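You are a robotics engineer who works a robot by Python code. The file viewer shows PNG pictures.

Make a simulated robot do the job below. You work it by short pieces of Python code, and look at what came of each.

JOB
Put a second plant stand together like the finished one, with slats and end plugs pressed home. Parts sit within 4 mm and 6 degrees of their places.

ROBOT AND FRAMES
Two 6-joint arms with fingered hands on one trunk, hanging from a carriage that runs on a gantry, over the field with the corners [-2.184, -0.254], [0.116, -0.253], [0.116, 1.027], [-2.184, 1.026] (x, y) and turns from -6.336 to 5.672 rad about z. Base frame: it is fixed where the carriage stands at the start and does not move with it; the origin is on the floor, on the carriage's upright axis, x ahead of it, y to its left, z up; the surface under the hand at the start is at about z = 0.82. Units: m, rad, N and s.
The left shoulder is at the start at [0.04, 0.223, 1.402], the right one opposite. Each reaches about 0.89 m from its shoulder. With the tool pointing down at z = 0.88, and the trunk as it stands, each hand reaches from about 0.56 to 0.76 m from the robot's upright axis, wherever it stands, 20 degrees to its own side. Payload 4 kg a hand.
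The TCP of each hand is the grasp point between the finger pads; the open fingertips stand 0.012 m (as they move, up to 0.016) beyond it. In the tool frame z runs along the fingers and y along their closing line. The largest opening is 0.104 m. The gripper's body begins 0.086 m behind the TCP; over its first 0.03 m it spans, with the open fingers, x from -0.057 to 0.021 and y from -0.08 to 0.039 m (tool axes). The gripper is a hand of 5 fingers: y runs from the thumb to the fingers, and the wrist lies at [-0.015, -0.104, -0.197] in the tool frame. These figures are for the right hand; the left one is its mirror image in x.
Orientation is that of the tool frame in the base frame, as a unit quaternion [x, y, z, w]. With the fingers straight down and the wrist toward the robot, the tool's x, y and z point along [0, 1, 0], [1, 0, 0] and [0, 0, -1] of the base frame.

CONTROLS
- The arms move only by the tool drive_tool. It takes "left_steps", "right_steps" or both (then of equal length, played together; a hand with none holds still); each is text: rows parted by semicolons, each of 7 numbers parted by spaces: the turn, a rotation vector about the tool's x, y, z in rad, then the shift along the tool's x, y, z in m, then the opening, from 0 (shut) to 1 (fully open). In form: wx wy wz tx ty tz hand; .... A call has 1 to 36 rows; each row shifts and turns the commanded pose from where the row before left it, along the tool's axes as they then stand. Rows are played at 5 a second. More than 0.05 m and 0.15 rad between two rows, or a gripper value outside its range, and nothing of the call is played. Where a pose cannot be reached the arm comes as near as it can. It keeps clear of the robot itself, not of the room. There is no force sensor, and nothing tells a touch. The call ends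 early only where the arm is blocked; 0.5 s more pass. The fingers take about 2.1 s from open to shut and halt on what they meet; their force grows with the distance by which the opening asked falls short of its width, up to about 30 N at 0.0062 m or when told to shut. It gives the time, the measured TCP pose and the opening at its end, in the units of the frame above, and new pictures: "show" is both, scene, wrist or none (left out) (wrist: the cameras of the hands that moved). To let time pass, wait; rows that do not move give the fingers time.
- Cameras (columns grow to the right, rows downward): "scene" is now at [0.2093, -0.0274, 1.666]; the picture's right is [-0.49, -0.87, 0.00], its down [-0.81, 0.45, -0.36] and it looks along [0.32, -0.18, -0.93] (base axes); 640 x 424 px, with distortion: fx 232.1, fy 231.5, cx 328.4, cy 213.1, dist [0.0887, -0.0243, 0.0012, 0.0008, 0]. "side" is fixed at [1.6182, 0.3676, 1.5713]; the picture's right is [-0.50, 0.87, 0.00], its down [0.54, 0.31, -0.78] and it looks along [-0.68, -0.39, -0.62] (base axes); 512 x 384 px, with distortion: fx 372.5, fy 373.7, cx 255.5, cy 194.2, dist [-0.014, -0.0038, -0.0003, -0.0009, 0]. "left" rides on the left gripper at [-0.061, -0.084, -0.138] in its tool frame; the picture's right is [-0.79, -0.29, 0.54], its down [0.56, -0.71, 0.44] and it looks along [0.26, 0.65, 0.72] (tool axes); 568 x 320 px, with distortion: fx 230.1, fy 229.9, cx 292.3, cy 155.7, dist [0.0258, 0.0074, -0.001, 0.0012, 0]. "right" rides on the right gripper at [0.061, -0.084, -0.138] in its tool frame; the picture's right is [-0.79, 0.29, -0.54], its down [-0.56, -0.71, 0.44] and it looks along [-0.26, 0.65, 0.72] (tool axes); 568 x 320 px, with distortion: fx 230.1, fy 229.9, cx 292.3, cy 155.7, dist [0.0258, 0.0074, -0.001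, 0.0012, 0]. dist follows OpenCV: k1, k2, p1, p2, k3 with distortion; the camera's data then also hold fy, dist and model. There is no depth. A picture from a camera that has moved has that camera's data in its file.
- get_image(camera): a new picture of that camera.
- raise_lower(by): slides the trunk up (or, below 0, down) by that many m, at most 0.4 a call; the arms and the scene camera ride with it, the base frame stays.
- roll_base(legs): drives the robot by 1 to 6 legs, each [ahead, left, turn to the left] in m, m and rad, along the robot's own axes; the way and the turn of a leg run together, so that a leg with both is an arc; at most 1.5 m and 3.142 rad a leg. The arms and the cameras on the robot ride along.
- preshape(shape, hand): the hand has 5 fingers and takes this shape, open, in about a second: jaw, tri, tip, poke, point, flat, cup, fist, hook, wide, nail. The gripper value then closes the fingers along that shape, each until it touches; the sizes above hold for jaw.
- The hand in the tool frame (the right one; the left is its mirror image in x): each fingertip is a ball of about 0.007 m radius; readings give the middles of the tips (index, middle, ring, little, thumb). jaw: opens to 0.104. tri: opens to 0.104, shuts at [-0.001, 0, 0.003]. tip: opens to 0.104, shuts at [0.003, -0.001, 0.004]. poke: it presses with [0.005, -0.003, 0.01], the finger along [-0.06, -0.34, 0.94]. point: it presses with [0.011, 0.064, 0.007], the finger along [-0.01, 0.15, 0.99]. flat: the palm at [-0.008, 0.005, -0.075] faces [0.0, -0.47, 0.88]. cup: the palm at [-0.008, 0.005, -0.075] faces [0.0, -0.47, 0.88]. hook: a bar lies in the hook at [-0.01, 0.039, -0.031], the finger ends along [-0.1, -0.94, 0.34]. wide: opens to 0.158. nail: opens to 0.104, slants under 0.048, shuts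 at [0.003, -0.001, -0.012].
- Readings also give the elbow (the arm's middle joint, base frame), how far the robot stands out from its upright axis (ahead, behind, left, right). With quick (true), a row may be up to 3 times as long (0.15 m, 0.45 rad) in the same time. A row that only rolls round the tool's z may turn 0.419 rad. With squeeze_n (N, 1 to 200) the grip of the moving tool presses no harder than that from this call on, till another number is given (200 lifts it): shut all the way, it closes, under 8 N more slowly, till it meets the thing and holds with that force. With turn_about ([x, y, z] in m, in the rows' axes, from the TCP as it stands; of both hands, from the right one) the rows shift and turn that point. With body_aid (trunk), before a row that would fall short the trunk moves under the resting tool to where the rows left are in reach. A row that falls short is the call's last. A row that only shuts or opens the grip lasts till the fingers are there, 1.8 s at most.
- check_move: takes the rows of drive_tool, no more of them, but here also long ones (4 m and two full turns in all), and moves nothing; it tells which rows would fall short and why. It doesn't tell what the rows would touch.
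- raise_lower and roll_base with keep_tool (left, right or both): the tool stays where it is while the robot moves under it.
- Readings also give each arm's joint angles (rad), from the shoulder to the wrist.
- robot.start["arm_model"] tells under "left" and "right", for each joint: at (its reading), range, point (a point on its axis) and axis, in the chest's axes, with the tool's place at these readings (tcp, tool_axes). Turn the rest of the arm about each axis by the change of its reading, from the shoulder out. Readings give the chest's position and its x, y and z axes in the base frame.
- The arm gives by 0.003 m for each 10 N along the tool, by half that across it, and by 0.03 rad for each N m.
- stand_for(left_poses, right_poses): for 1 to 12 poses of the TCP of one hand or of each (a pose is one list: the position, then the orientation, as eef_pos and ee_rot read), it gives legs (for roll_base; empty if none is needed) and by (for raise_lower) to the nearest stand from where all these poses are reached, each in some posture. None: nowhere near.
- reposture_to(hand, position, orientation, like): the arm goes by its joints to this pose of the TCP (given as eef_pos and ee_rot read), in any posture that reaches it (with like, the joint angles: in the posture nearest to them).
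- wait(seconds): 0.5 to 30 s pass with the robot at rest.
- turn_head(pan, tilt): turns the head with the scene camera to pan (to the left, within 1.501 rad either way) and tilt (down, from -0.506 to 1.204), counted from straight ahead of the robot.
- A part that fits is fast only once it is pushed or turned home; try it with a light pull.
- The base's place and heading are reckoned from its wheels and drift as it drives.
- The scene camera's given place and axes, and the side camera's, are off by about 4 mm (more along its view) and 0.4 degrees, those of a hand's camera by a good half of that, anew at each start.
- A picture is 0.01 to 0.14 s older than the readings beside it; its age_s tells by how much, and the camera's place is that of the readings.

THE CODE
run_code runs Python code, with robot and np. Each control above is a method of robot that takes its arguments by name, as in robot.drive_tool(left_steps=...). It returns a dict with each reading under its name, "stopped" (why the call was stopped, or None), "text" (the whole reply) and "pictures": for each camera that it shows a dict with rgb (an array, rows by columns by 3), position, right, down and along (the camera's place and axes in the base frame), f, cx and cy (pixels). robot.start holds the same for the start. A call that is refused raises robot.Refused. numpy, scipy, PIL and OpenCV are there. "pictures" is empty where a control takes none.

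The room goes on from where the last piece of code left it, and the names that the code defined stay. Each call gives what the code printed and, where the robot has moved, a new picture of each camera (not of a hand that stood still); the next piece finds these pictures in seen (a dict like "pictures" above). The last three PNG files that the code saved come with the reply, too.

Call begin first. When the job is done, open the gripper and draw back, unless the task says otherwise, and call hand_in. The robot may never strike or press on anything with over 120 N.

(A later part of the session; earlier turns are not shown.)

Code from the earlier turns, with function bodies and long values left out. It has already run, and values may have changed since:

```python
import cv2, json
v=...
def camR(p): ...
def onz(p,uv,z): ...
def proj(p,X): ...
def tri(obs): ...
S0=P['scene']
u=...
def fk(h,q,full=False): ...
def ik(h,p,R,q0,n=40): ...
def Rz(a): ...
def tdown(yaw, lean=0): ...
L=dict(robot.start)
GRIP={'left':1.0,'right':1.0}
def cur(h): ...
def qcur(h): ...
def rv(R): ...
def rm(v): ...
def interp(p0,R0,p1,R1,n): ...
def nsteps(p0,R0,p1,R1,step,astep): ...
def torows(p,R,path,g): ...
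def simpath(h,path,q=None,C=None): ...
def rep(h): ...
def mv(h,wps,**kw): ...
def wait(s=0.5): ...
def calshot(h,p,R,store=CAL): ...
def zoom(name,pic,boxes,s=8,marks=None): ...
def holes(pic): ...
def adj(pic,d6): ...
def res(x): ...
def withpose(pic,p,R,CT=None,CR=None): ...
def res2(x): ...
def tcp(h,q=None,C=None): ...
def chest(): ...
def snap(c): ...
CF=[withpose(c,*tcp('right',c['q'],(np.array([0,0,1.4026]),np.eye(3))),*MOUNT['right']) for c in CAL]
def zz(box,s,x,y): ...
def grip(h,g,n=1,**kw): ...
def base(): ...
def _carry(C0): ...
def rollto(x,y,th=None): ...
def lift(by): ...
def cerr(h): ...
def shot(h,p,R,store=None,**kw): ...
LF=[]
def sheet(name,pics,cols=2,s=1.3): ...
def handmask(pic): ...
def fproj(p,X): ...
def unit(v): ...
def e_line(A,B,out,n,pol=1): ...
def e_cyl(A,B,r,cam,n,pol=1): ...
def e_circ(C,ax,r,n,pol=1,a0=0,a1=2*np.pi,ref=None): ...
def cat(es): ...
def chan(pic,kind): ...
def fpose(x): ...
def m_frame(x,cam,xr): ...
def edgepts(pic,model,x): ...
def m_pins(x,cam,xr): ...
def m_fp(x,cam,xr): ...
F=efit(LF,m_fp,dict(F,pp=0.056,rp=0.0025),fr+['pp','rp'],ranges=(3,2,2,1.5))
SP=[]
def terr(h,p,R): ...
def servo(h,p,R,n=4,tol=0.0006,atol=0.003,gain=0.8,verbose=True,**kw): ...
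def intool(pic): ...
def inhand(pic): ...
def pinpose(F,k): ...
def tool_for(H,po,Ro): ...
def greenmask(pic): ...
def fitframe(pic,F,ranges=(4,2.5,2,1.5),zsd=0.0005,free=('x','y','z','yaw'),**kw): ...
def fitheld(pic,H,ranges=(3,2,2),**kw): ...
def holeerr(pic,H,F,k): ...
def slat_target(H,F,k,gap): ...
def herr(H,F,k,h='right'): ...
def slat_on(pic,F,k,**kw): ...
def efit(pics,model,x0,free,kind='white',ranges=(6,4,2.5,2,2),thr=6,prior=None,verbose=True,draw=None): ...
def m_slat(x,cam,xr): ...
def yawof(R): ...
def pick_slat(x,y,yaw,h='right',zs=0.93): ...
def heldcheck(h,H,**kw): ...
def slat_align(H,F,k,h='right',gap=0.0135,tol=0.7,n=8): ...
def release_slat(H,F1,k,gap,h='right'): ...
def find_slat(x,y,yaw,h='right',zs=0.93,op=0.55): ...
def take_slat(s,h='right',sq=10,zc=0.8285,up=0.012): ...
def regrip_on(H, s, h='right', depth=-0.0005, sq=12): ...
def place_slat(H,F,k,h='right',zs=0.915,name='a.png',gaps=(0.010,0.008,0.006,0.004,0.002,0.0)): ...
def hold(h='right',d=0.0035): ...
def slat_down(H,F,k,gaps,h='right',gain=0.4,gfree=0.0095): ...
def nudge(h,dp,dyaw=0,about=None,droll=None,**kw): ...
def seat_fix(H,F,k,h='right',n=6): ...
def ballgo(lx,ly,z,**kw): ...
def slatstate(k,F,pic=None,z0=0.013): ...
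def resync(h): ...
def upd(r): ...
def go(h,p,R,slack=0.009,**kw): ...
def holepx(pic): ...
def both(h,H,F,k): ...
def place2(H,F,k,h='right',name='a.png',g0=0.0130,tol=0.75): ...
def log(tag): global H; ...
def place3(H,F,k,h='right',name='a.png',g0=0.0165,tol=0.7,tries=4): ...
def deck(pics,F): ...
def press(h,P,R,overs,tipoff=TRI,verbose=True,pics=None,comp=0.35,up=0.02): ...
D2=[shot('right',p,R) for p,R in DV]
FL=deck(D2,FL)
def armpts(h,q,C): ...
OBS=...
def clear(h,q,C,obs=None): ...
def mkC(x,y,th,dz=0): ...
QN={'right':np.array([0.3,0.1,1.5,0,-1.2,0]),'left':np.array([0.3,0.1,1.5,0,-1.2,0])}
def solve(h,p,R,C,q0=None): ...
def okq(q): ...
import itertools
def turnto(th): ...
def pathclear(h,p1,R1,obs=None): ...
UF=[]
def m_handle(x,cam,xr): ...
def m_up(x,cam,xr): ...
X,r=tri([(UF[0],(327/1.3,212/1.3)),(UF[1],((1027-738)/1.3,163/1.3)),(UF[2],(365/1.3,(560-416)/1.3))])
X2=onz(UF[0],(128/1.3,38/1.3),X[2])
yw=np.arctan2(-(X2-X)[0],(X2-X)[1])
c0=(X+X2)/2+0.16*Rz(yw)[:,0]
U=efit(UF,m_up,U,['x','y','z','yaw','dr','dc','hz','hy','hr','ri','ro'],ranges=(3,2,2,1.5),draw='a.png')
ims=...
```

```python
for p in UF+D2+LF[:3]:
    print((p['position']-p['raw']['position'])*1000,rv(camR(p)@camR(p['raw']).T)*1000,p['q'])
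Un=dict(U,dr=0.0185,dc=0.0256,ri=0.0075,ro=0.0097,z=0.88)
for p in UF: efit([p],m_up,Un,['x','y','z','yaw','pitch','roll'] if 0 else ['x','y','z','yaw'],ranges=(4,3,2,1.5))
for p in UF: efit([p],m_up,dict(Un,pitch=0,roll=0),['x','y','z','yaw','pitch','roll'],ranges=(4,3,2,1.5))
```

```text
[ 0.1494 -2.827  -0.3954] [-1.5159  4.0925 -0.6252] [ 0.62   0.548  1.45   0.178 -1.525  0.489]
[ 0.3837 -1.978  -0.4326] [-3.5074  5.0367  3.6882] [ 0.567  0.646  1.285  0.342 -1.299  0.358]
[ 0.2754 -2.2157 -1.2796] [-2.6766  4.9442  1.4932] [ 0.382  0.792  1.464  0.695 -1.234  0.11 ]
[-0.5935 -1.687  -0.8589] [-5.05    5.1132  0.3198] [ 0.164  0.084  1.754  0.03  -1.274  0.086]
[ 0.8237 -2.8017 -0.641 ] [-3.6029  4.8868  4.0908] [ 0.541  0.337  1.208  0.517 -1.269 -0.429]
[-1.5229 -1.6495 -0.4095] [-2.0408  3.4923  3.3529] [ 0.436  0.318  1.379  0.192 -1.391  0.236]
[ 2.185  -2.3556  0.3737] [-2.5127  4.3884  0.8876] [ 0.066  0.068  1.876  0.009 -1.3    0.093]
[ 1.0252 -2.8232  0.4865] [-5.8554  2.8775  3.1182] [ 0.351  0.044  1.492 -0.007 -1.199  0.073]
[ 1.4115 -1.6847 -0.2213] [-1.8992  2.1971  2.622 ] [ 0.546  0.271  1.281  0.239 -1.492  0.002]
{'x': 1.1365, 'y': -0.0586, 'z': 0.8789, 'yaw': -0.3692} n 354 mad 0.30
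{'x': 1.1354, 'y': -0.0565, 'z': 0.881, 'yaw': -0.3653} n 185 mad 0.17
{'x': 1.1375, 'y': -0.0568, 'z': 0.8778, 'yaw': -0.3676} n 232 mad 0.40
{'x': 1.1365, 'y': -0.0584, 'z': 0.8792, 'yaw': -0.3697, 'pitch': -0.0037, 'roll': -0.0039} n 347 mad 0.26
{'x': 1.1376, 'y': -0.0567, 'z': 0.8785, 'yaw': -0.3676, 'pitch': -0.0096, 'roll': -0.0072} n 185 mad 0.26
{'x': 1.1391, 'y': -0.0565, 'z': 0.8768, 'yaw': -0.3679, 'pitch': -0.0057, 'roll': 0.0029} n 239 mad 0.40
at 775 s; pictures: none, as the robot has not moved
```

```python
def m_plug(x,cam,xr):
    # origin: centre of the top face; z up
    o,R=fpose(x);c=R.T@(cam-o);o2,R2=fpose(xr);cr=R2.T@(cam-o2);Z=np.array([0,0,1.]);rf=cr*[1,1,0];es=[]
    es.append(e_circ(0*Z,Z,x['rt'],8,-1,np.pi*.62,np.pi*1.38,rf))
    es+=e_cyl(-Z*0.003,-Z*(x['hh']-0.001),x['rH'],c,4,-1)
    es.append(e_circ(-Z*x['hh'],Z,x['rH'],8,-1,-np.pi*.42,np.pi*.42,rf))
    if x.get('topedge',1): es.append(e_circ(0*Z,Z,x['rt'],6,2,-np.pi*.35,np.pi*.35,rf))
    return [(X@R.T+o,T@R.T,O@R.T,p) for X,T,O,p in es]
X,r=tri([(UF[1],(250-20+24.5-.5,219-20+19-.5)),(UF[2],(280-20+24.5-.5,198-20+17.5-.5)),(CF[1],(363-20+22.5-.5,56-20+18.5-.5))]);print(X,r)
PG=dict(x=X[0],y=X[1],z=0.846,yaw=0,rt=0.0085,rH=0.0105,hh=0.013)
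for p in UF[1:]:
    q=efit([p],m_plug,dict(PG,z=0.848),['x','y','rt','rH','hh'],kind='G',ranges=(5,3,2,1.5),thr=2.5)
    zoom('a.png',p,[(int(proj(p,X)[0])-25,int(proj(p,X)[1])-20,int(proj(p,X)[0])+20,int(proj(p,X)[1])+25)],12,edgepts(p,m_plug,q))
for z in(0.82,0.835,0.845,0.85): print(z,(proj(CF[1],[X[0],X[1],z])-[343,36]+.5)*10,(proj(UF[2],[q['x'],q['y'],z])-[260,178]+.5)*10)
```

```text
[ 0.903  -0.1574  0.84  ] [[-0.9, -0.5], [-0.9, 0.0], [0.8, 0.3]]
{'x': 0.9003, 'y': -0.1559, 'rt': 0.0082, 'rH': 0.0101, 'hh': 0.0112} n 23 mad 0.12
{'x': 0.898, 'y': -0.1562, 'rt': 0.008, 'rH': 0.0098, 'hh': 0.0119} n 29 mad 0.10
0.82 [164.671  253.1403] [111.1703 254.6501]
0.835 [215.4325 204.2818] [179.8165 213.7679]
0.845 [250.5349 170.4842] [229.097  184.4318]
0.85 [268.4829 153.1996] [254.893 169.08 ]
at 775 s; pictures: a.png
```

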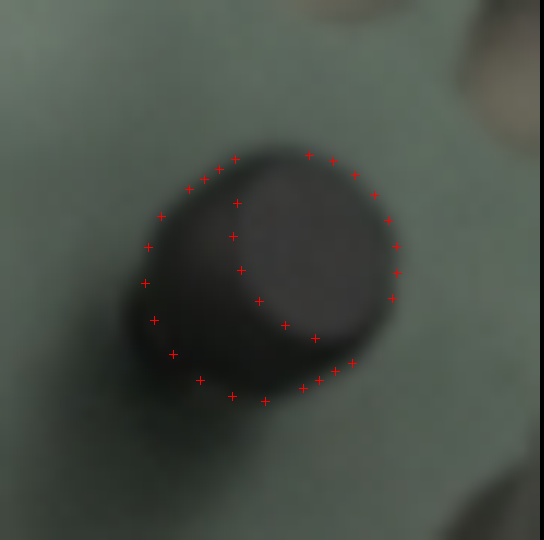

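```python
def m_edge(x,cam,xr): return [e_line(np.array([0.1,x['y0'],0.82]),np.array([0.9,x['y1'],0.82]),np.array([0,1.,0]),120,-1)]
efit(SP+LF[:2],m_edge,dict(y0=0.124,y1=0.124),['y0','y1'],ranges=(10,6,3,2))
FL0=dict(FL);print('original lower frame',F['x'],F['y'],F['yaw'])
go('right',[0.86,-0.15,0.95],tdown(0.25),step=0.02);go('right',[0.79,0.04,0.96],tdown(0.0),step=0.035)
lift(0.17);rollto(0.08,0.28);turnto(0);resync('right');resync('left')
print(tcp('right')[0])
upd(robot.turn_head(pan=-0.45,tilt=1.1))
go('right',[0.56,-0.01,0.97],tdown(-0.07),step=0.035)
grip('right',0.23,2)
pic=shot('right',(0.52,-0.01,0.92),tdown(-0.07,0.15));FL=fitframe(pic,FL,ranges=(8,5,3,2,1.5),draw='a.png');print(L['right_opening'],L['right_fingertips'])
```

```text
{'y0': 0.1251, 'y1': 0.1256} n 254 mad 0.31
original lower frame 0.6791959685805675 -0.01632471375926907 -0.06413667556373301
chest [0.1109, 0.1391, 1.4002]
base [0.0778 0.2841 0.4402] [0.0764, 0.2842, 0.441]
base [ 0.0774  0.2842 -0.0172]
[ 0.6438 -0.1015  1.1301]
{'x': 0.6775, 'y': -0.0163, 'z': 0.8897, 'yaw': -0.0695} n 92 mad 0.24
0.0243 [[0.0065, 0.0187, 0.0034], [-0.0104, 0.019, 0.0039], [-0.0258, -0.007, -0.055], [-0.0421, -0.0091, -0.062], [-0.0001, -0.0197, 0.0033]]
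at 789 s; pictures: scene, right, left, side, a.png
```

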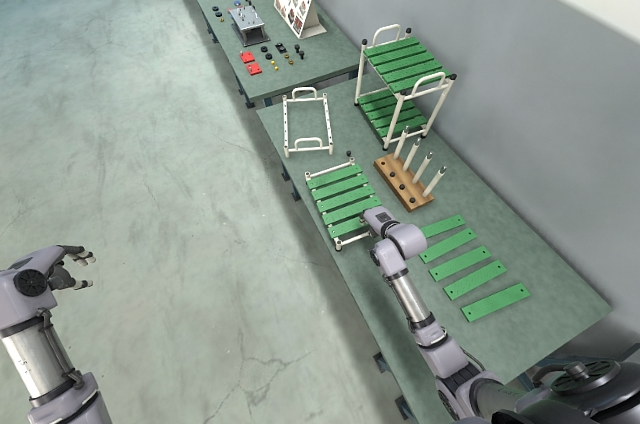

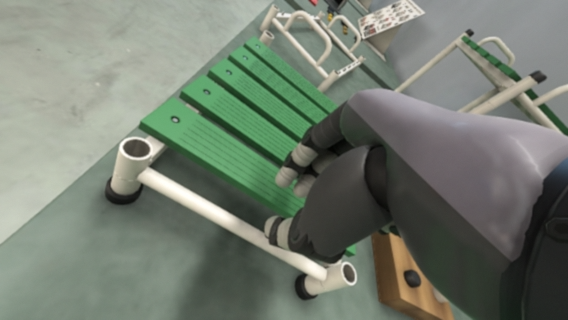

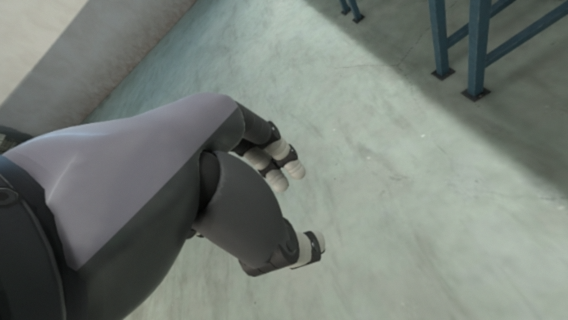

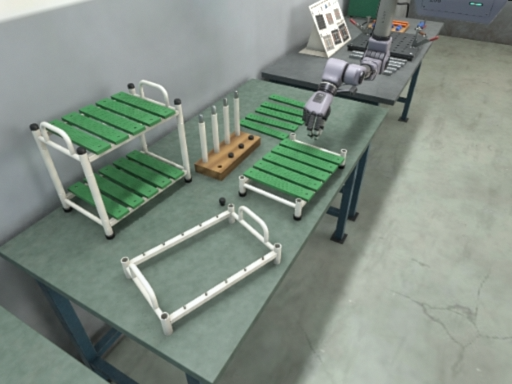

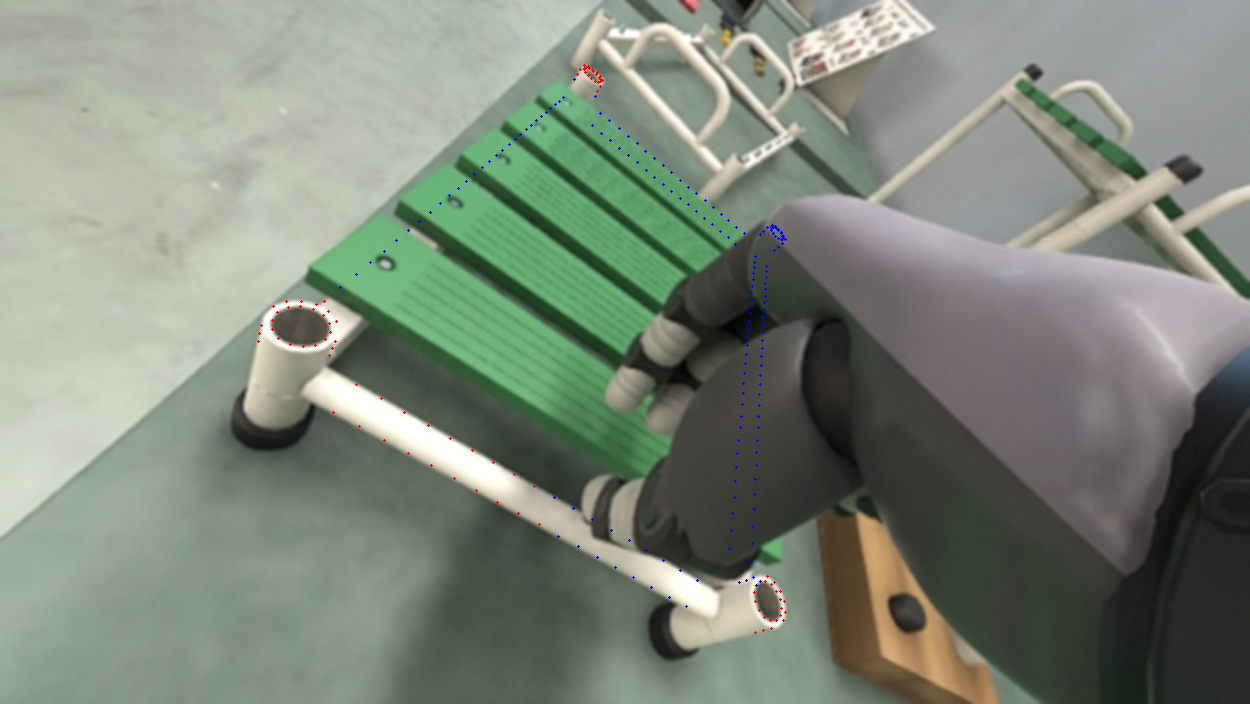

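```python
o,R=fpose(FL);tube=o+R@[-0.16,0,-0.0256];Rg=tdown(FL['yaw'],0.22)
pg=tube+R@[-0.003,0,0.0015]
servo('right',pg+[0,0,0.03],Rg,n=2,gain=0.7,step=0.01)
go('right',pg,Rg,step=0.005);wait(0.5);print((terr('right',pg,Rg)*1000).round(1))
grip('right',0.0,2,squeeze_n=20);print(L['right_opening'],L['right_fingertips'])
pg2=pg+[-0.06,-0.002,0.002]
go('right',pg2,tdown(-0.05,0.22),step=0.006);wait(0.5);print((terr('right',pg2,tdown(-0.05,0.22))*1000).round(1),L['right_opening'])
pic=snap('right');Fd=fitframe(pic,dict(FL,x=FL['x']-0.062),ranges=(10,6,3,2,1.5),zsd=0.003)
```

```text
servo [-1.1  0.9  0.4  2.7  0.3 -1.8]
 servo [ 0.6 -0.3  0.3  2.3  0.2 -2. ]
Traceback (most recent call last):
  File "code64", line 5, in <module>
    go('right',pg,Rg,step=0.005);wait(0.5);print((terr('right',pg,Rg)*1000).round(1))
    ~~^^^^^^^^^^^^^^^^^^^^^^^^^^
  File "code49", line 19, in go
    raise RuntimeError('off target %s q=%s | %s'%((e*1000).round(1),qcur(h),r['text'][-300:]))
RuntimeError: off target [ -0.5  -2.6  10.2 -16.3 -32.7  -2.3] q=[-0.257  0.009  1.847 -0.075 -0.693  0.089] | .443]
trunk travel left (down, up): [-0.573, 0.227]
robot x, y, heading: [0.0776, 0.2826, -0.02]
stands out: [0.656, 0.094, 0.487, 0.345]
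chest position: [0.0771, 0.2844, 1.4008]
chest axes: [[0.9999, -0.0173, -0.0002], [0.0173, 0.9999, -0.0002], [0.0002, 0.0002, 1.0]]
head pan, tilt: [-0.45, 1.098]
at 793 s; pictures: scene, right, side
```

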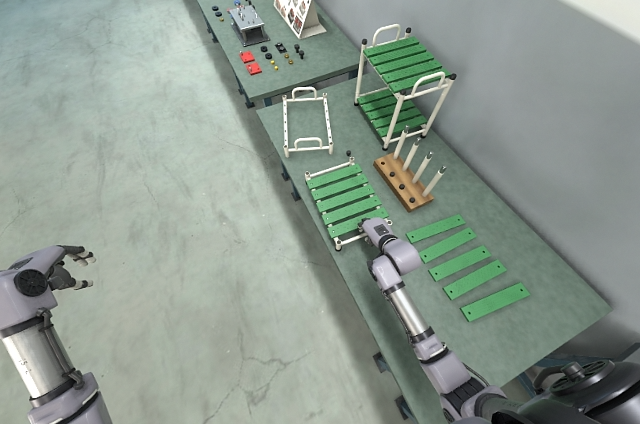

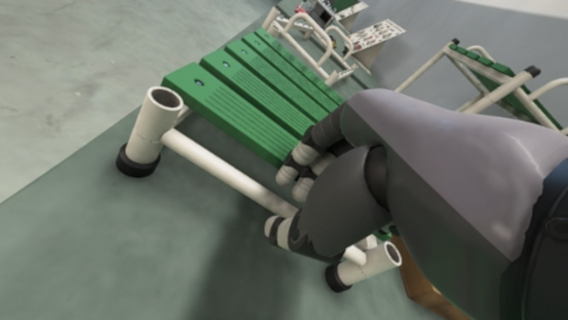

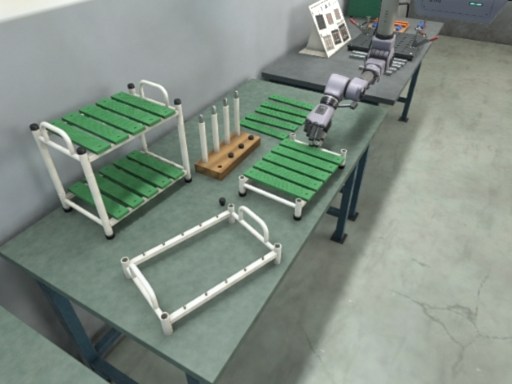

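```python
pic=snap('right');ft=np.array(L['right_fingertips']);pT,RT=tcp('right')
go('right',pg+[0,0,0.025],Rg,step=0.005,slack=0.02)
Fq=fitframe(pic,FL,ranges=(8,5,3,2),zsd=0.003);o,R=fpose(Fq)
for f in ft[[0,1,4]]: print(((R.T@(pT+RT@f-o))-[-0.16,0,-0.0256])*1000)
zoom('a.png',pic,[(220,110,380,270)],6,fproj(pic,pT+ft[[0,1,4]]@RT.T))
```

```text
{'x': 0.6778, 'y': -0.0173, 'z': 0.8897, 'yaw': -0.0651} n 81 mad 0.39
[17.0779  5.4243 13.0299]
[ 12.7498 -10.2455  13.1876]
[-21.837   -0.9381   3.6618]
at 795 s; pictures: scene, right, side, a.png
```

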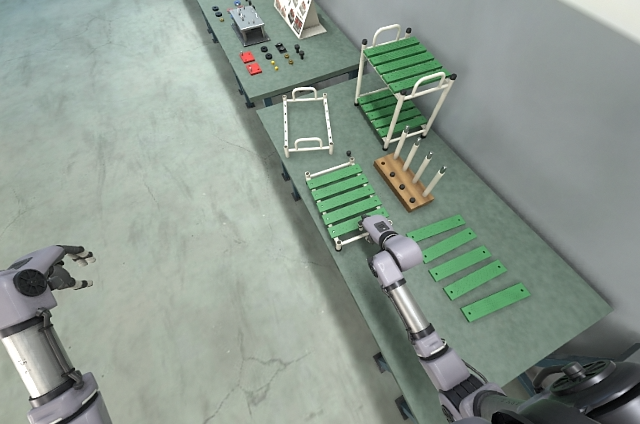

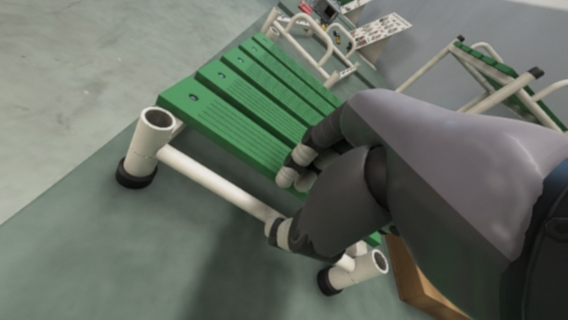

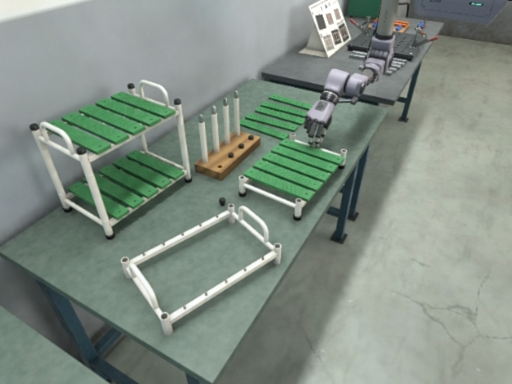

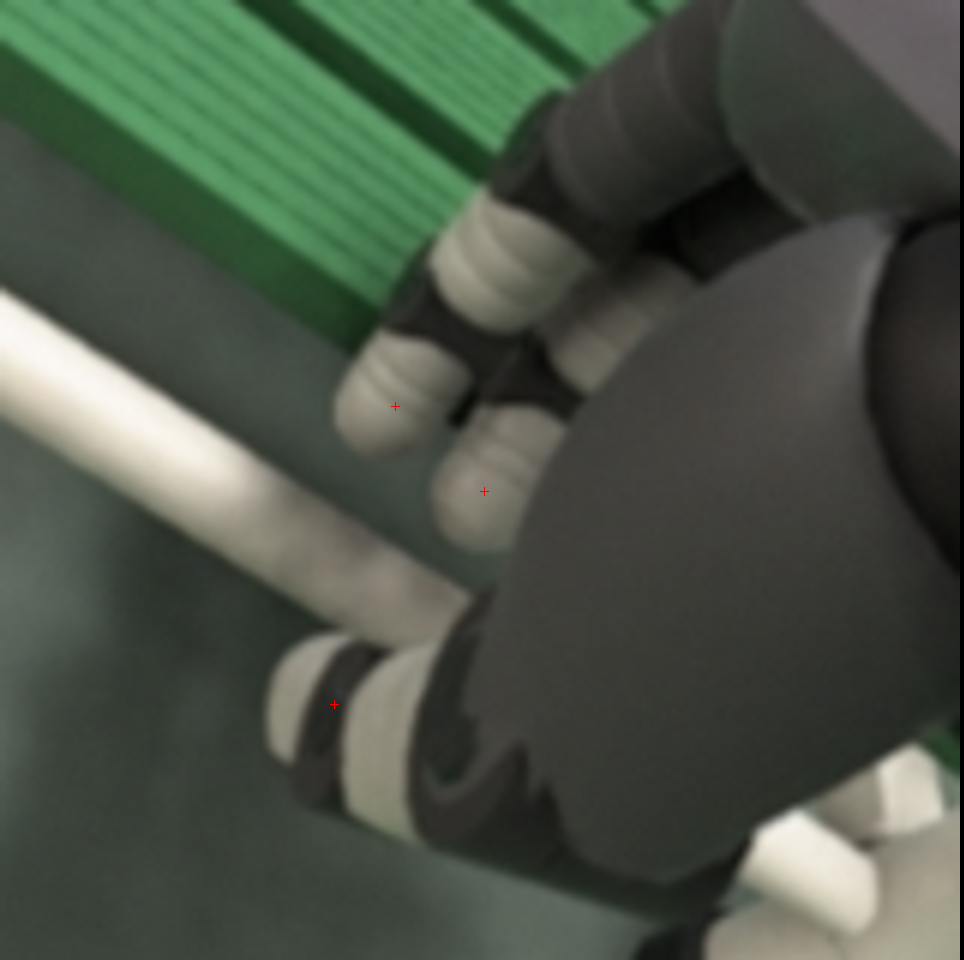

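```python
o,R=fpose(FL);tube=o+R@[-0.16,0,-0.0256];Rg=tdown(FL['yaw'],0.6)
pg=tube+Rg@[0.001,-0.003,-0.002]
print(solve('right',pg,Rg,chest()))
for dz in(-0.35,-0.45,-0.55):
  for ln in(0,0.3):
    for yw in(np.pi/2,1.2):
      s=''
      for x in(0.5,0.55,0.6,0.65,0.7):
        q,ok=ik('right',np.array([x,-0.1,dz]),tdown(yw,ln),np.array([0.4,0,1.4,0.5,-1.2,-1.2]));s+=' | '+(' '.join('%.2f'%v for v in q[[0,1,2,4]]) if ok else 'no')
      print(dz,ln,round(yw,1),s)
```

```text
(array([-0.3478,  0.0252,  1.5872, -0.5581, -0.008 ,  0.599 ]), False)
-0.35 0 1.6  | no | 0.63 -0.16 1.50 -2.00 | 0.79 -0.14 1.21 -1.88 | 1.01 -0.12 0.78 -1.70 | no
-0.35 0 1.2  | 0.40 -0.25 1.86 -1.96 | 0.53 -0.21 1.66 -1.86 | 0.67 -0.17 1.42 -1.76 | 0.83 -0.14 1.11 -1.63 | 1.10 -0.12 0.60 -1.40
-0.35 0.3 1.6  | 0.44 0.01 1.74 -1.91 | 0.58 0.00 1.50 -1.86 | 0.75 0.00 1.20 -1.79 | 1.01 -0.00 0.71 -1.66 | no
-0.35 0.3 1.2  | 0.29 -0.04 1.95 -1.71 | 0.42 -0.03 1.75 -1.66 | 0.56 -0.03 1.52 -1.60 | 0.73 -0.02 1.23 -1.51 | 0.95 -0.02 0.81 -1.38
-0.45 0 1.6  | 0.41 -0.17 1.53 -1.86 | 0.56 -0.15 1.28 -1.77 | 0.76 -0.12 0.94 -1.63 | no | no
-0.45 0 1.2  | 0.30 -0.21 1.68 -1.69 | 0.44 -0.18 1.46 -1.62 | 0.61 -0.15 1.20 -1.52 | 0.82 -0.13 0.82 -1.36 | no
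-0.45 0.3 1.6  | 0.38 -0.00 1.50 -1.75 | 0.55 -0.00 1.23 -1.69 | 0.78 -0.00 0.83 -1.59 | no | no
-0.45 0.3 1.2  | 0.21 -0.03 1.73 -1.51 | 0.36 -0.03 1.52 -1.47 | 0.52 -0.02 1.27 -1.40 | 0.73 -0.02 0.91 -1.31 | no
-0.55 0 1.6  | 0.40 -0.14 1.22 -1.58 | 0.60 -0.12 0.90 -1.47 | no | no | no
-0.55 0 1.2  | 0.27 -0.17 1.39 -1.41 | 0.44 -0.14 1.15 -1.34 | 0.66 -0.12 0.79 -1.20 | no | no
-0.55 0.3 1.6  | 0.42 -0.00 1.12 -1.55 | 0.68 -0.00 0.68 -1.45 | no | no | no
-0.55 0.3 1.2  | 0.22 -0.02 1.40 -1.30 | 0.39 -0.02 1.16 -1.26 | 0.62 -0.01 0.79 -1.17 | no | no
at 795 s; pictures: none, as the robot has not moved
```

```python
go('right',tube+[0,0,0.06],tdown(FL['yaw'],0.3),step=0.01)
upd(robot.preshape(shape='poke',hand='right'));GRIP['right']=1.0
Rg=tdown(FL['yaw'],0.36);ball=tube+R@[0.0145,0,0]
pg=ball-Rg@np.array(L['right_fingertips'][0])
servo('right',pg+[0,0,0.03],Rg,n=3,gain=0.7,step=0.01)
for dz in(0.02,0.014,0.009,0.005,0.002,0.0):
    go('right',pg+[0,0,dz],Rg,step=0.003);wait(0.5);e=terr('right',pg+[0,0,dz],Rg);print(dz,(e*1000).round(1),L['right_fingertips'][0])
    if e[2]>0.0025: break
print(qcur('right'))
```

```text
servo [-0.1 -2.1 -2.  -3.   1.6  4.3]
 servo [ 1.3 -1.4 -2.  -3.   3.  -4.5]
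 servo [-0.5 -0.   0.   2.2  0.3 -0.1]
0.02 [ 0.4  1.1  1.1  1.9 -1.6  0.4] [0.0046, 0.0004, 0.0034]
0.014 [ 0.1  0.2  0.8  0.5 -1.7  0.7] [0.0046, 0.0004, 0.0034]
0.009 [ 0.1  0.9  0.2  2.2 -1.7  0.4] [0.0046, 0.0004, 0.0034]
0.005 [ 0.7  0.7  2.5  1.9 -2.8 -0.1] [0.0046, 0.0004, 0.0034]
[-0.267  0.026  1.791 -0.072 -0.518  0.117]
at 807 s; pictures: scene, right, side
```

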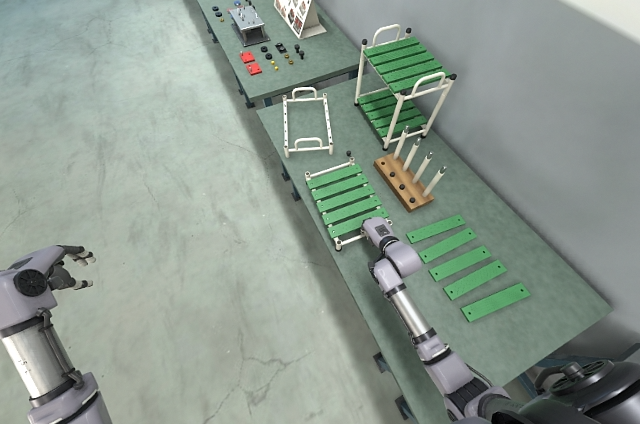

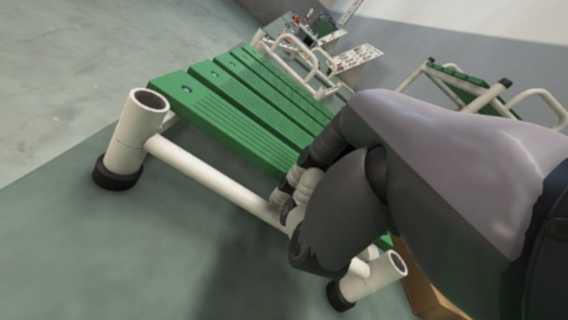

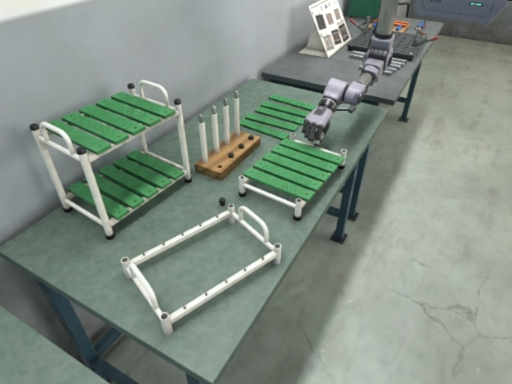

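```python
for d in([-0.002,0,0.003],[-0.003,0,0.0],[-0.008,0,-0.001],[-0.016,0,-0.001],[-0.03,0,-0.001]):
    t=pg+np.array(d);go('right',t,Rg,step=0.003,slack=0.015);wait(0.5);e=terr('right',t,Rg);print(d,(e*1000).round(1),L['right_fingertips'][0])
pic=snap('right');Fd=fitframe(pic,dict(FL,x=FL['x']-0.022),ranges=(14,10,6,3,2,1.5),zsd=0.003,draw='a.png')
```

```text
[-0.002, 0, 0.003] [ 1.3  1.2  1.3  2.6 -1.8 -0.8] [0.0052, -0.0001, 0.0033]
[-0.003, 0, 0.0] [ 1.9  2.   3.8  3.4 -5.9 -0.5] [0.0051, 0.0004, 0.0021]
[-0.008, 0, -0.001] [ 2.4  1.4  4.2  3.  -8.  -0.9] [0.0061, 0.004, 0.0057]
[-0.016, 0, -0.001] [ 2.2  1.6  2.9  2.8 -6.1 -1.2] [0.0046, -0.0019, 0.0013]
[-0.03, 0, -0.001] [ 2.8  0.7  3.4  1.4 -8.3 -1. ] [0.0056, 0.0017, 0.0038]
{'x': 0.653, 'y': -0.0163, 'z': 0.8888, 'yaw': -0.0569} n 70 mad 0.38
at 816 s; pictures: scene, right, side, a.png
```

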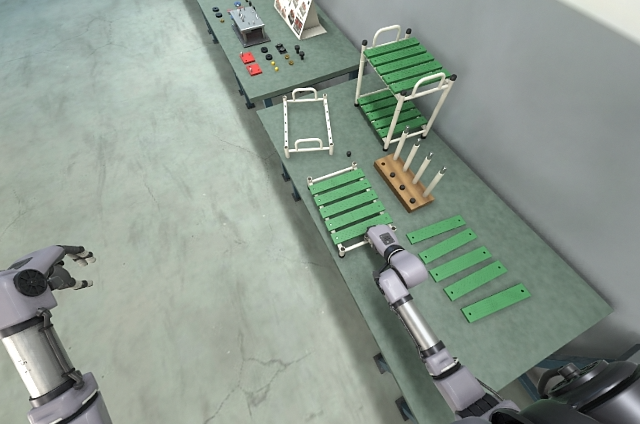

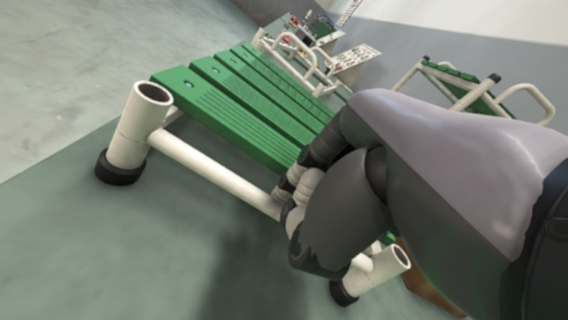

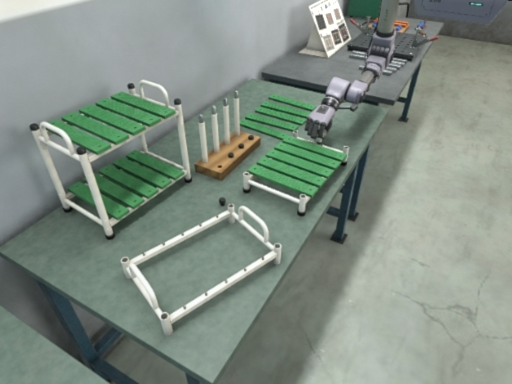

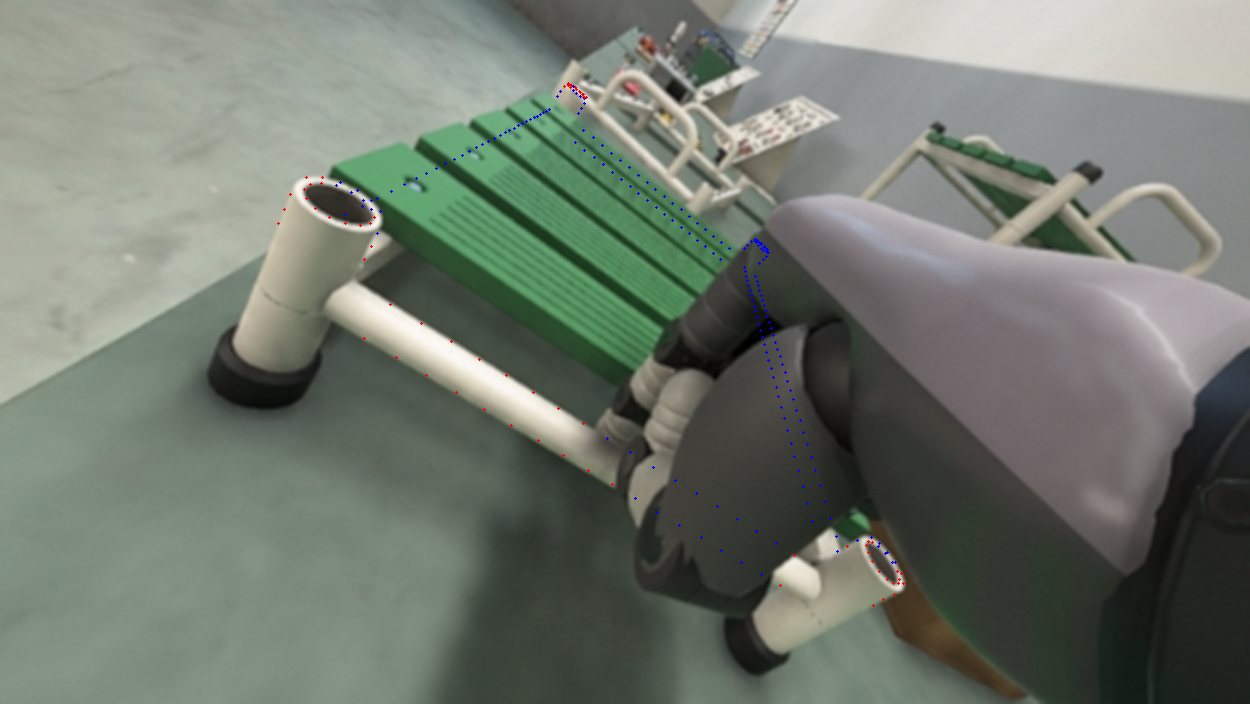

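```python
for dx in(0.08,0.13,0.13):
    b=base();p0=tcp('right')[0];rollto(b[0]-dx,b[1]-0.002);wait(0.5);d=tcp('right')[0]-p0
    pic=snap('right');Fd=fitframe(pic,dict(Fd,x=Fd['x']+d[0],y=Fd['y']+d[1]+0.002,yaw=Fd['yaw']*0.8),ranges=(12,8,5,3,2,1.5),zsd=0.003)
    print(cerr('right'))
    if Fd['_mad']>0.7: break
```

```text
base [-0.0004  0.2823 -0.017 ] [0.0001, 0.2859, -0.016]
{'x': 0.568, 'y': -0.0142, 'z': 0.8891, 'yaw': -0.0294} n 69 mad 0.37
[ 3.1 -2.   1.1 -2.1 -7.9 -2.6]
base [-0.1277  0.2795 -0.0178] [-0.1288, 0.283, -0.016]
{'x': 0.4565, 'y': -0.0133, 'z': 0.8885, 'yaw': -0.0136} n 56 mad 0.28
[  3.9  -2.7   7.9   1.8 -23.3  -5.9]
base [-0.2623  0.277  -0.0205] [-0.2611, 0.2767, -0.019]
{'x': 0.2977, 'y': -0.0166, 'z': 0.9178, 'yaw': 0.0949} n 21 mad 1.16
[  3.4  -2.5   7.3   1.2 -22.1  -4.5]
at 824 s; pictures: scene, right, left, side
```

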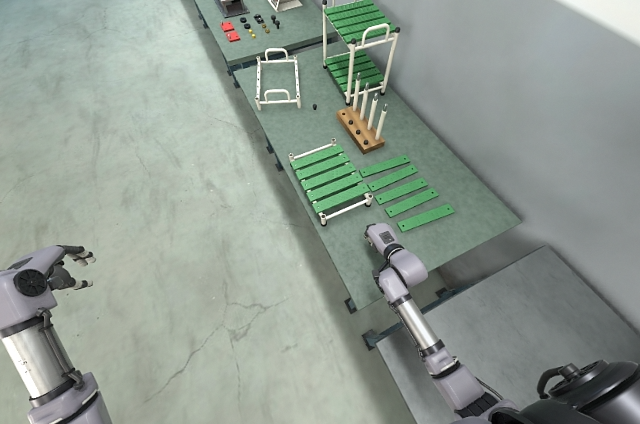

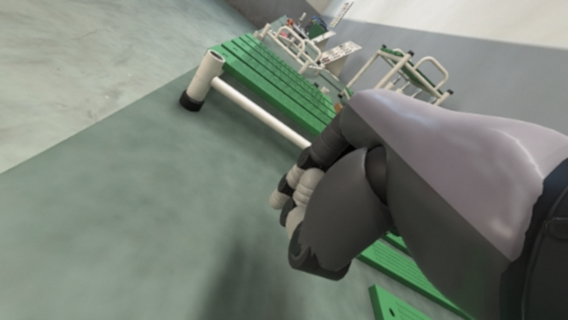

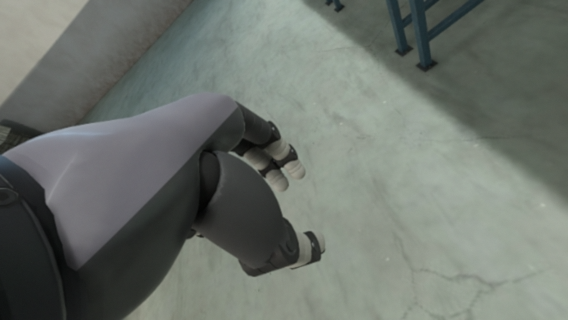

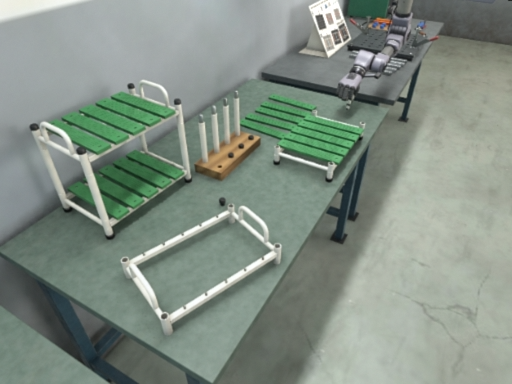

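```python
resync('right');go('right',[0.17,-0.012,0.925],tdown(0,0.2),step=0.02);rollto(-0.22,0.28);resync('right')
pic=shot('right',(0.24,-0.012,0.93),tdown(0,0.1))
def search(pics,model,X,grid,free,mask=True,**kw):
    best=None
    ps=[dict(p,mask=greenmask(p)) if mask else p for p in pics]
    for g in grid:
        try: r=efit(ps,model,dict(X,**g),free,ranges=(10,6,3,2),verbose=False,**kw)
        except Exception as e: continue
        sc=r['_n']/(0.3+r['_mad'])
        if best is None or sc>best[0]: best=(sc,r)
    r=best[1];print({k:round(float(r[k]),4) for k in free},r['_n'],round(r['_mad'],2));return r
Fd=search([pic],m_fp,dict(FL,y=-0.014,yaw=-0.005,z=0.889),[dict(x=x) for x in np.arange(0.39,0.45,0.01)],['x','y','yaw'])
Fd=fitframe(pic,Fd,draw='a.png')
```

```text
base [-0.2199  0.2811 -0.0205] [-0.2211, 0.2801, -0.019]
{'x': 0.4475, 'y': -0.0095, 'yaw': 0.0362} 31 0.7
{'x': 0.4415, 'y': -0.0126, 'z': 0.8957, 'yaw': 0.0278} n 37 mad 0.68
at 828 s; pictures: scene, right, left, side, a.png
```

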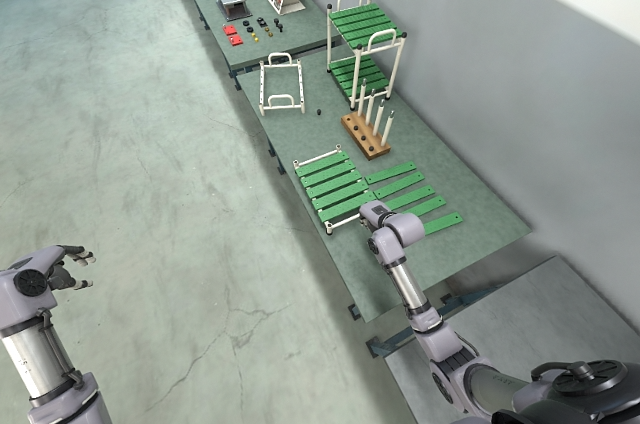

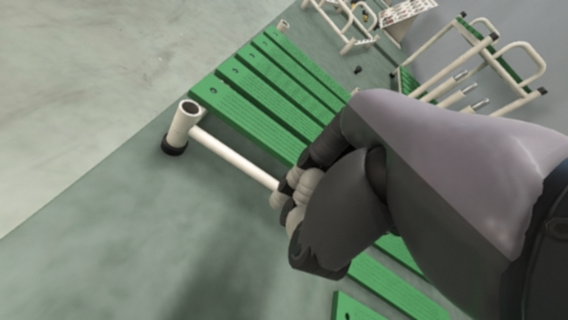

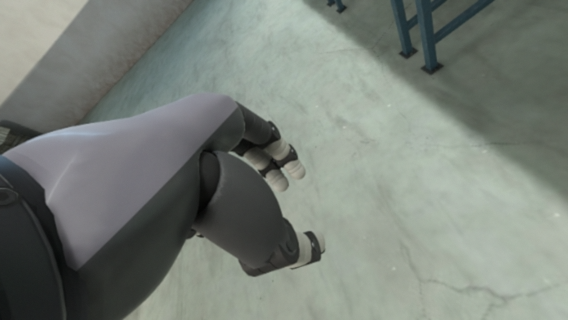

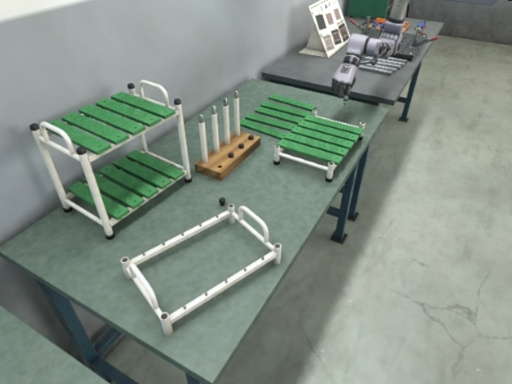

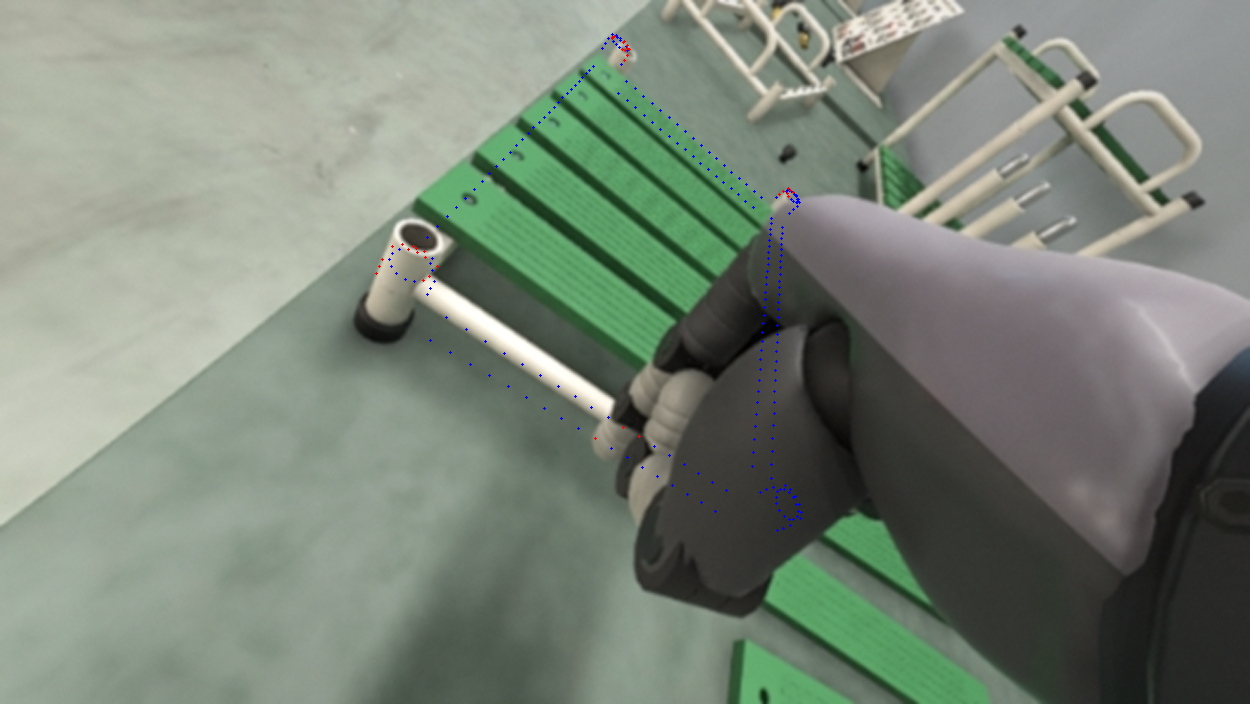

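```python
Fd=fitframe(pic,dict(FL,x=0.4575,y=-0.0135,yaw=-0.013,z=0.889),ranges=(6,4,2.5,2,1.5));assert Fd['_mad']<0.4 and Fd['_n']>50
o,R=fpose(Fd);tube=o+R@[-0.16,0,-0.0256];Rg=tdown(Fd['yaw'],0.36)
pg=tube+R@[0.0135,0,0]-Rg@[0.005,0.0005,0.0035]
go('right',pg+[0,0,0.05],Rg,step=0.02);servo('right',pg+[0,0,0.028],Rg,n=3,gain=0.7,step=0.01,verbose=False)
go('right',pg+[-0.001,0,0.003],Rg,step=0.003);go('right',pg+[-0.004,0,-0.001],Rg,step=0.002,slack=0.015)
for d in(0.05,0.10,0.15):
    t=pg+[-d,0.0,-0.001];go('right',t,Rg,step=0.005,slack=0.015);wait(0.5);print((terr('right',t,Rg)*1000).round(1),qcur('right'))
go('right',t+[0.004,0,0.006],Rg,step=0.003,slack=0.015);go('right',t+[0.004,0,0.04],Rg,step=0.008)
pic=shot('right',t+[0.02,0,0.06],tdown(0,0.0))
Fd=fitframe(pic,dict(Fd,x=Fd['x']-0.146),ranges=(10,6,4,2.5,2,1.5))
```

```text
{'x': 0.459, 'y': -0.0121, 'z': 0.8882, 'yaw': -0.0145} n 69 mad 0.16
[ 0.9  1.5  2.1 -4.8 -5.8  4.7] [-0.171  0.044  1.7    0.047 -0.517 -0.01 ]
[ 2.9  0.3  4.   1.  -6.6  2.7] [-0.312  0.059  1.819  0.047 -0.494  0.012]
[ 1.4  1.3  3.4 -1.7 -4.5  4. ] [-0.459  0.065  1.913  0.033 -0.443  0.028]
{'x': 0.3149, 'y': -0.0108, 'z': 0.8896, 'yaw': -0.0055} n 88 mad 0.23
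at 850 s; pictures: scene, right, side
```

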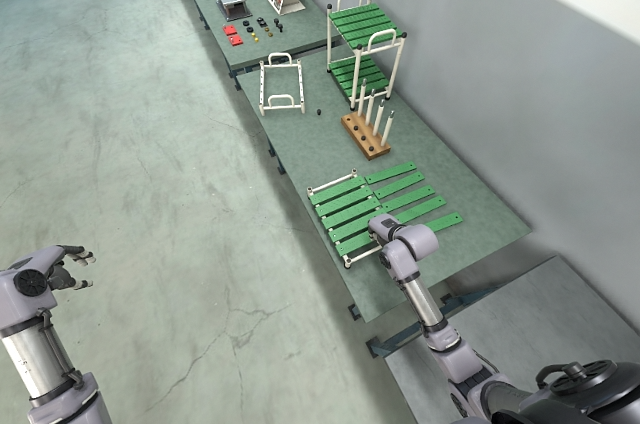

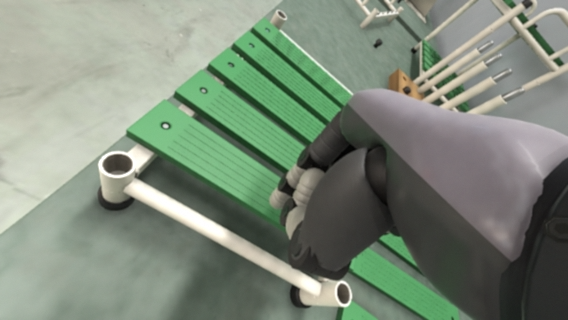

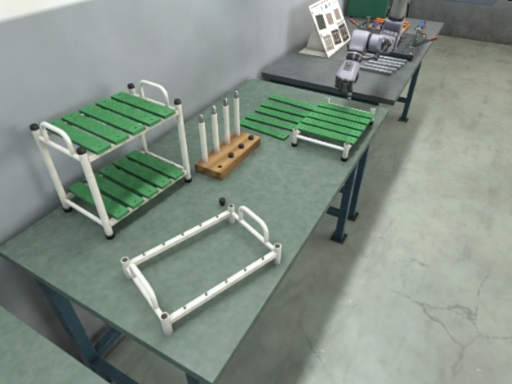

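```python
FN=dict(Fd)
OBS['low']=((FN['x'],FN['y'],0.855),(0.175,0.118,0.035),FN['yaw'])
go('right',[0.22,-0.03,1.0],tdown(-0.2),step=0.03)
upd(robot.preshape(shape='tri',hand='right'));grip('right',0.36)
go('right',[0.36,-0.10,1.12],tdown(-0.5),step=0.035)
rollto(0.08,0.28);turnto(0.45);rollto(0.11,0.14);lift(-0.17);resync('right');resync('left')
print(tcp('right')[0],qcur('right'))
upd(robot.turn_head(pan=-0.6,tilt=0.75))
PP=[]
for p,R in[((0.86,-0.15,0.90),tdown(0.1)),((0.895,-0.157,0.88),tdown(0.05))]:
    pc=pathclear('right',p,R);print(pc);assert pc[0] and pc[1][0]>0.02
    shot('right',p,R,PP)
PG.update(x=0.901,y=-0.156,z=0.843,rt=0.0082,rH=0.010,hh=0.0117)
for p in PP: q=efit([p],m_plug,PG,['x','y'],kind='G',ranges=(7,4,2,1.5),thr=2.5)
q=efit(PP,m_plug,q,['x','y','z','rt','rH','hh'],kind='G',ranges=(3,2,1.5),thr=2.5)
u,v=proj(PP[1],[q['x'],q['y'],q['z']]).astype(int)
zoom('a.png',PP[1],[(u-50,v-45,u+50,v+45)],7,edgepts(PP[1],m_plug,q))
```

```text
base [ 0.0824  0.2791 -0.0206] [0.0817, 0.2758, -0.018]
base [0.0824 0.279  0.4448]
base [0.1102 0.1396 0.4445] [0.1071, 0.1385, 0.447]
chest [0.1099, 0.1406, 1.2298]
[0.7982 0.0599 0.9505] [ 0.545  0.161  1.737 -0.117 -1.688  0.389]
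(True, (0.0, 'low'), array([ 0.37,  0.78,  1.49,  0.58, -1.26,  0.29]))
Traceback (most recent call last):
  File "code72", line 12, in <module>
    pc=pathclear('right',p,R);print(pc);assert pc[0] and pc[1][0]>0.02
                                               ^^^^^^^^^^^^^^^^^^^^^^^
AssertionError
at 866 s; pictures: scene, right, left, side
```

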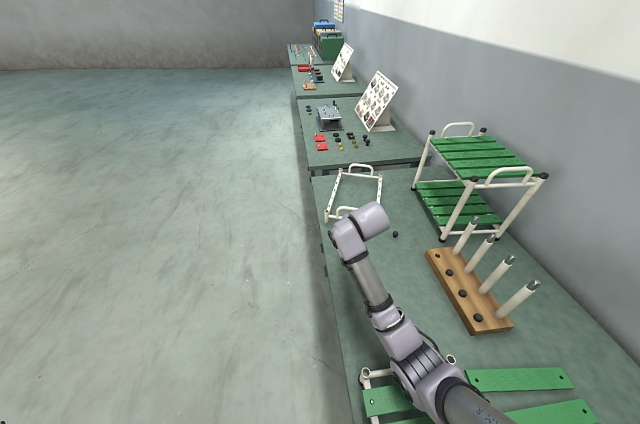

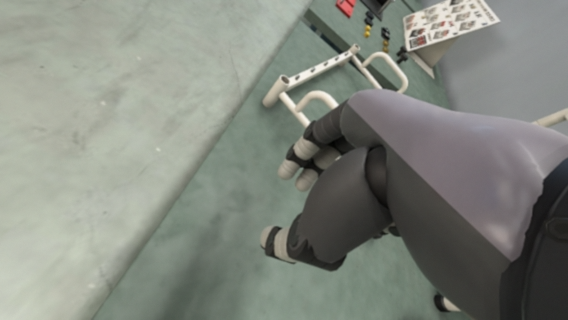

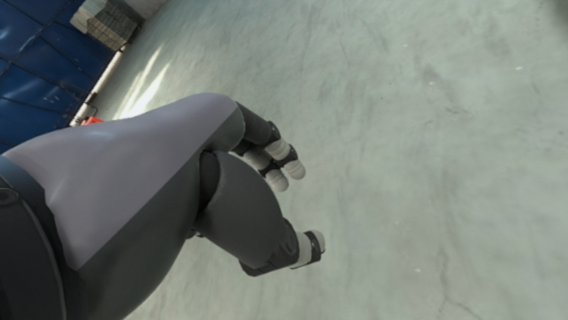

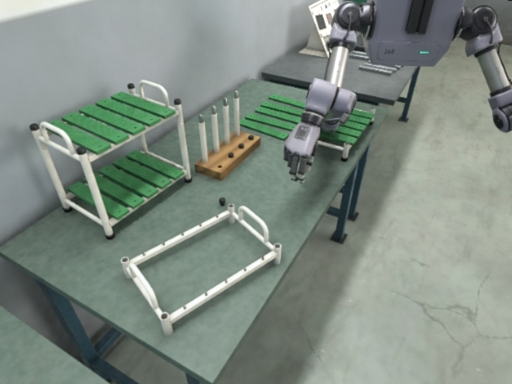

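```python
lift(0.04);resync('right');resync('left')
for p,R in[((0.86,-0.15,0.90),tdown(0.1)),((0.90,-0.157,0.84),tdown(0.05)),((0.951,-0.093,0.89),tdown(0.05)),((0.951,-0.093,0.93),tdown(0.05)),((0.987,0,0.915),tdown(-0.37,0.3)),((0.987,0,0.915),tdown(-0.37,0.1))]:
    q,ok=solve('right',p,R,chest(),qcur('right'));print(ok,q.round(2),clear('right',q,chest()))
PP=[]
for p,R in[((0.86,-0.15,0.90),tdown(0.1)),((0.895,-0.157,0.88),tdown(0.05))]:
    pc=pathclear('right',p,R);print(pc);assert pc[0] and pc[1][0]>0.02
    shot('right',p,R,PP)
PG.update(x=0.901,y=-0.156,z=0.843,rt=0.0082,rH=0.010,hh=0.0117)
for p in PP: q=efit([p],m_plug,PG,['x','y'],kind='G',ranges=(7,4,2,1.5),thr=2.5)
q=efit(PP,m_plug,q,['x','y','z','rt','rH','hh'],kind='G',ranges=(3,2,1.5),thr=2.5)
u,v=proj(PP[1],[q['x'],q['y'],q['z']]).astype(int)
zoom('a.png',PP[1],[(u-50,v-45,u+50,v+45)],7,edgepts(PP[1],m_plug,q))
```

```text
chest [0.1089, 0.1394, 1.2667]
True [ 0.35  0.73  1.43  0.54 -1.19  0.26] (0.052, 'posts')
True [ 0.54  0.6   1.03  0.44 -1.    0.12] (0.033, 'posts')
True [ 0.83  0.47  0.79  0.26 -1.03  0.08] (0.098, 'ref')
True [ 0.84  0.49  0.89  0.27 -1.14  0.1 ] (0.098, 'ref')
True [ 0.88  0.21  0.64 -0.58 -0.83  0.95] (0.12, 'low')
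True [ 1.08  0.23  0.36 -0.41 -0.87  0.82] (0.136, 'table')
(True, (0.036, 'low'), array([ 0.35,  0.73,  1.43,  0.54, -1.19,  0.26]))
(True, (0.045, 'posts'), array([ 0.51,  0.65,  1.17,  0.46, -1.11,  0.17]))
{'x': 0.9023, 'y': -0.1579} n 27 mad 0.21
{'x': 0.902, 'y': -0.1576} n 24 mad 0.21
{'x': 0.9021, 'y': -0.1578, 'z': 0.8431, 'rt': 0.0084, 'rH': 0.0101, 'hh': 0.017} n 53 mad 0.21
at 870 s; pictures: scene, right, left, side, a.png
```

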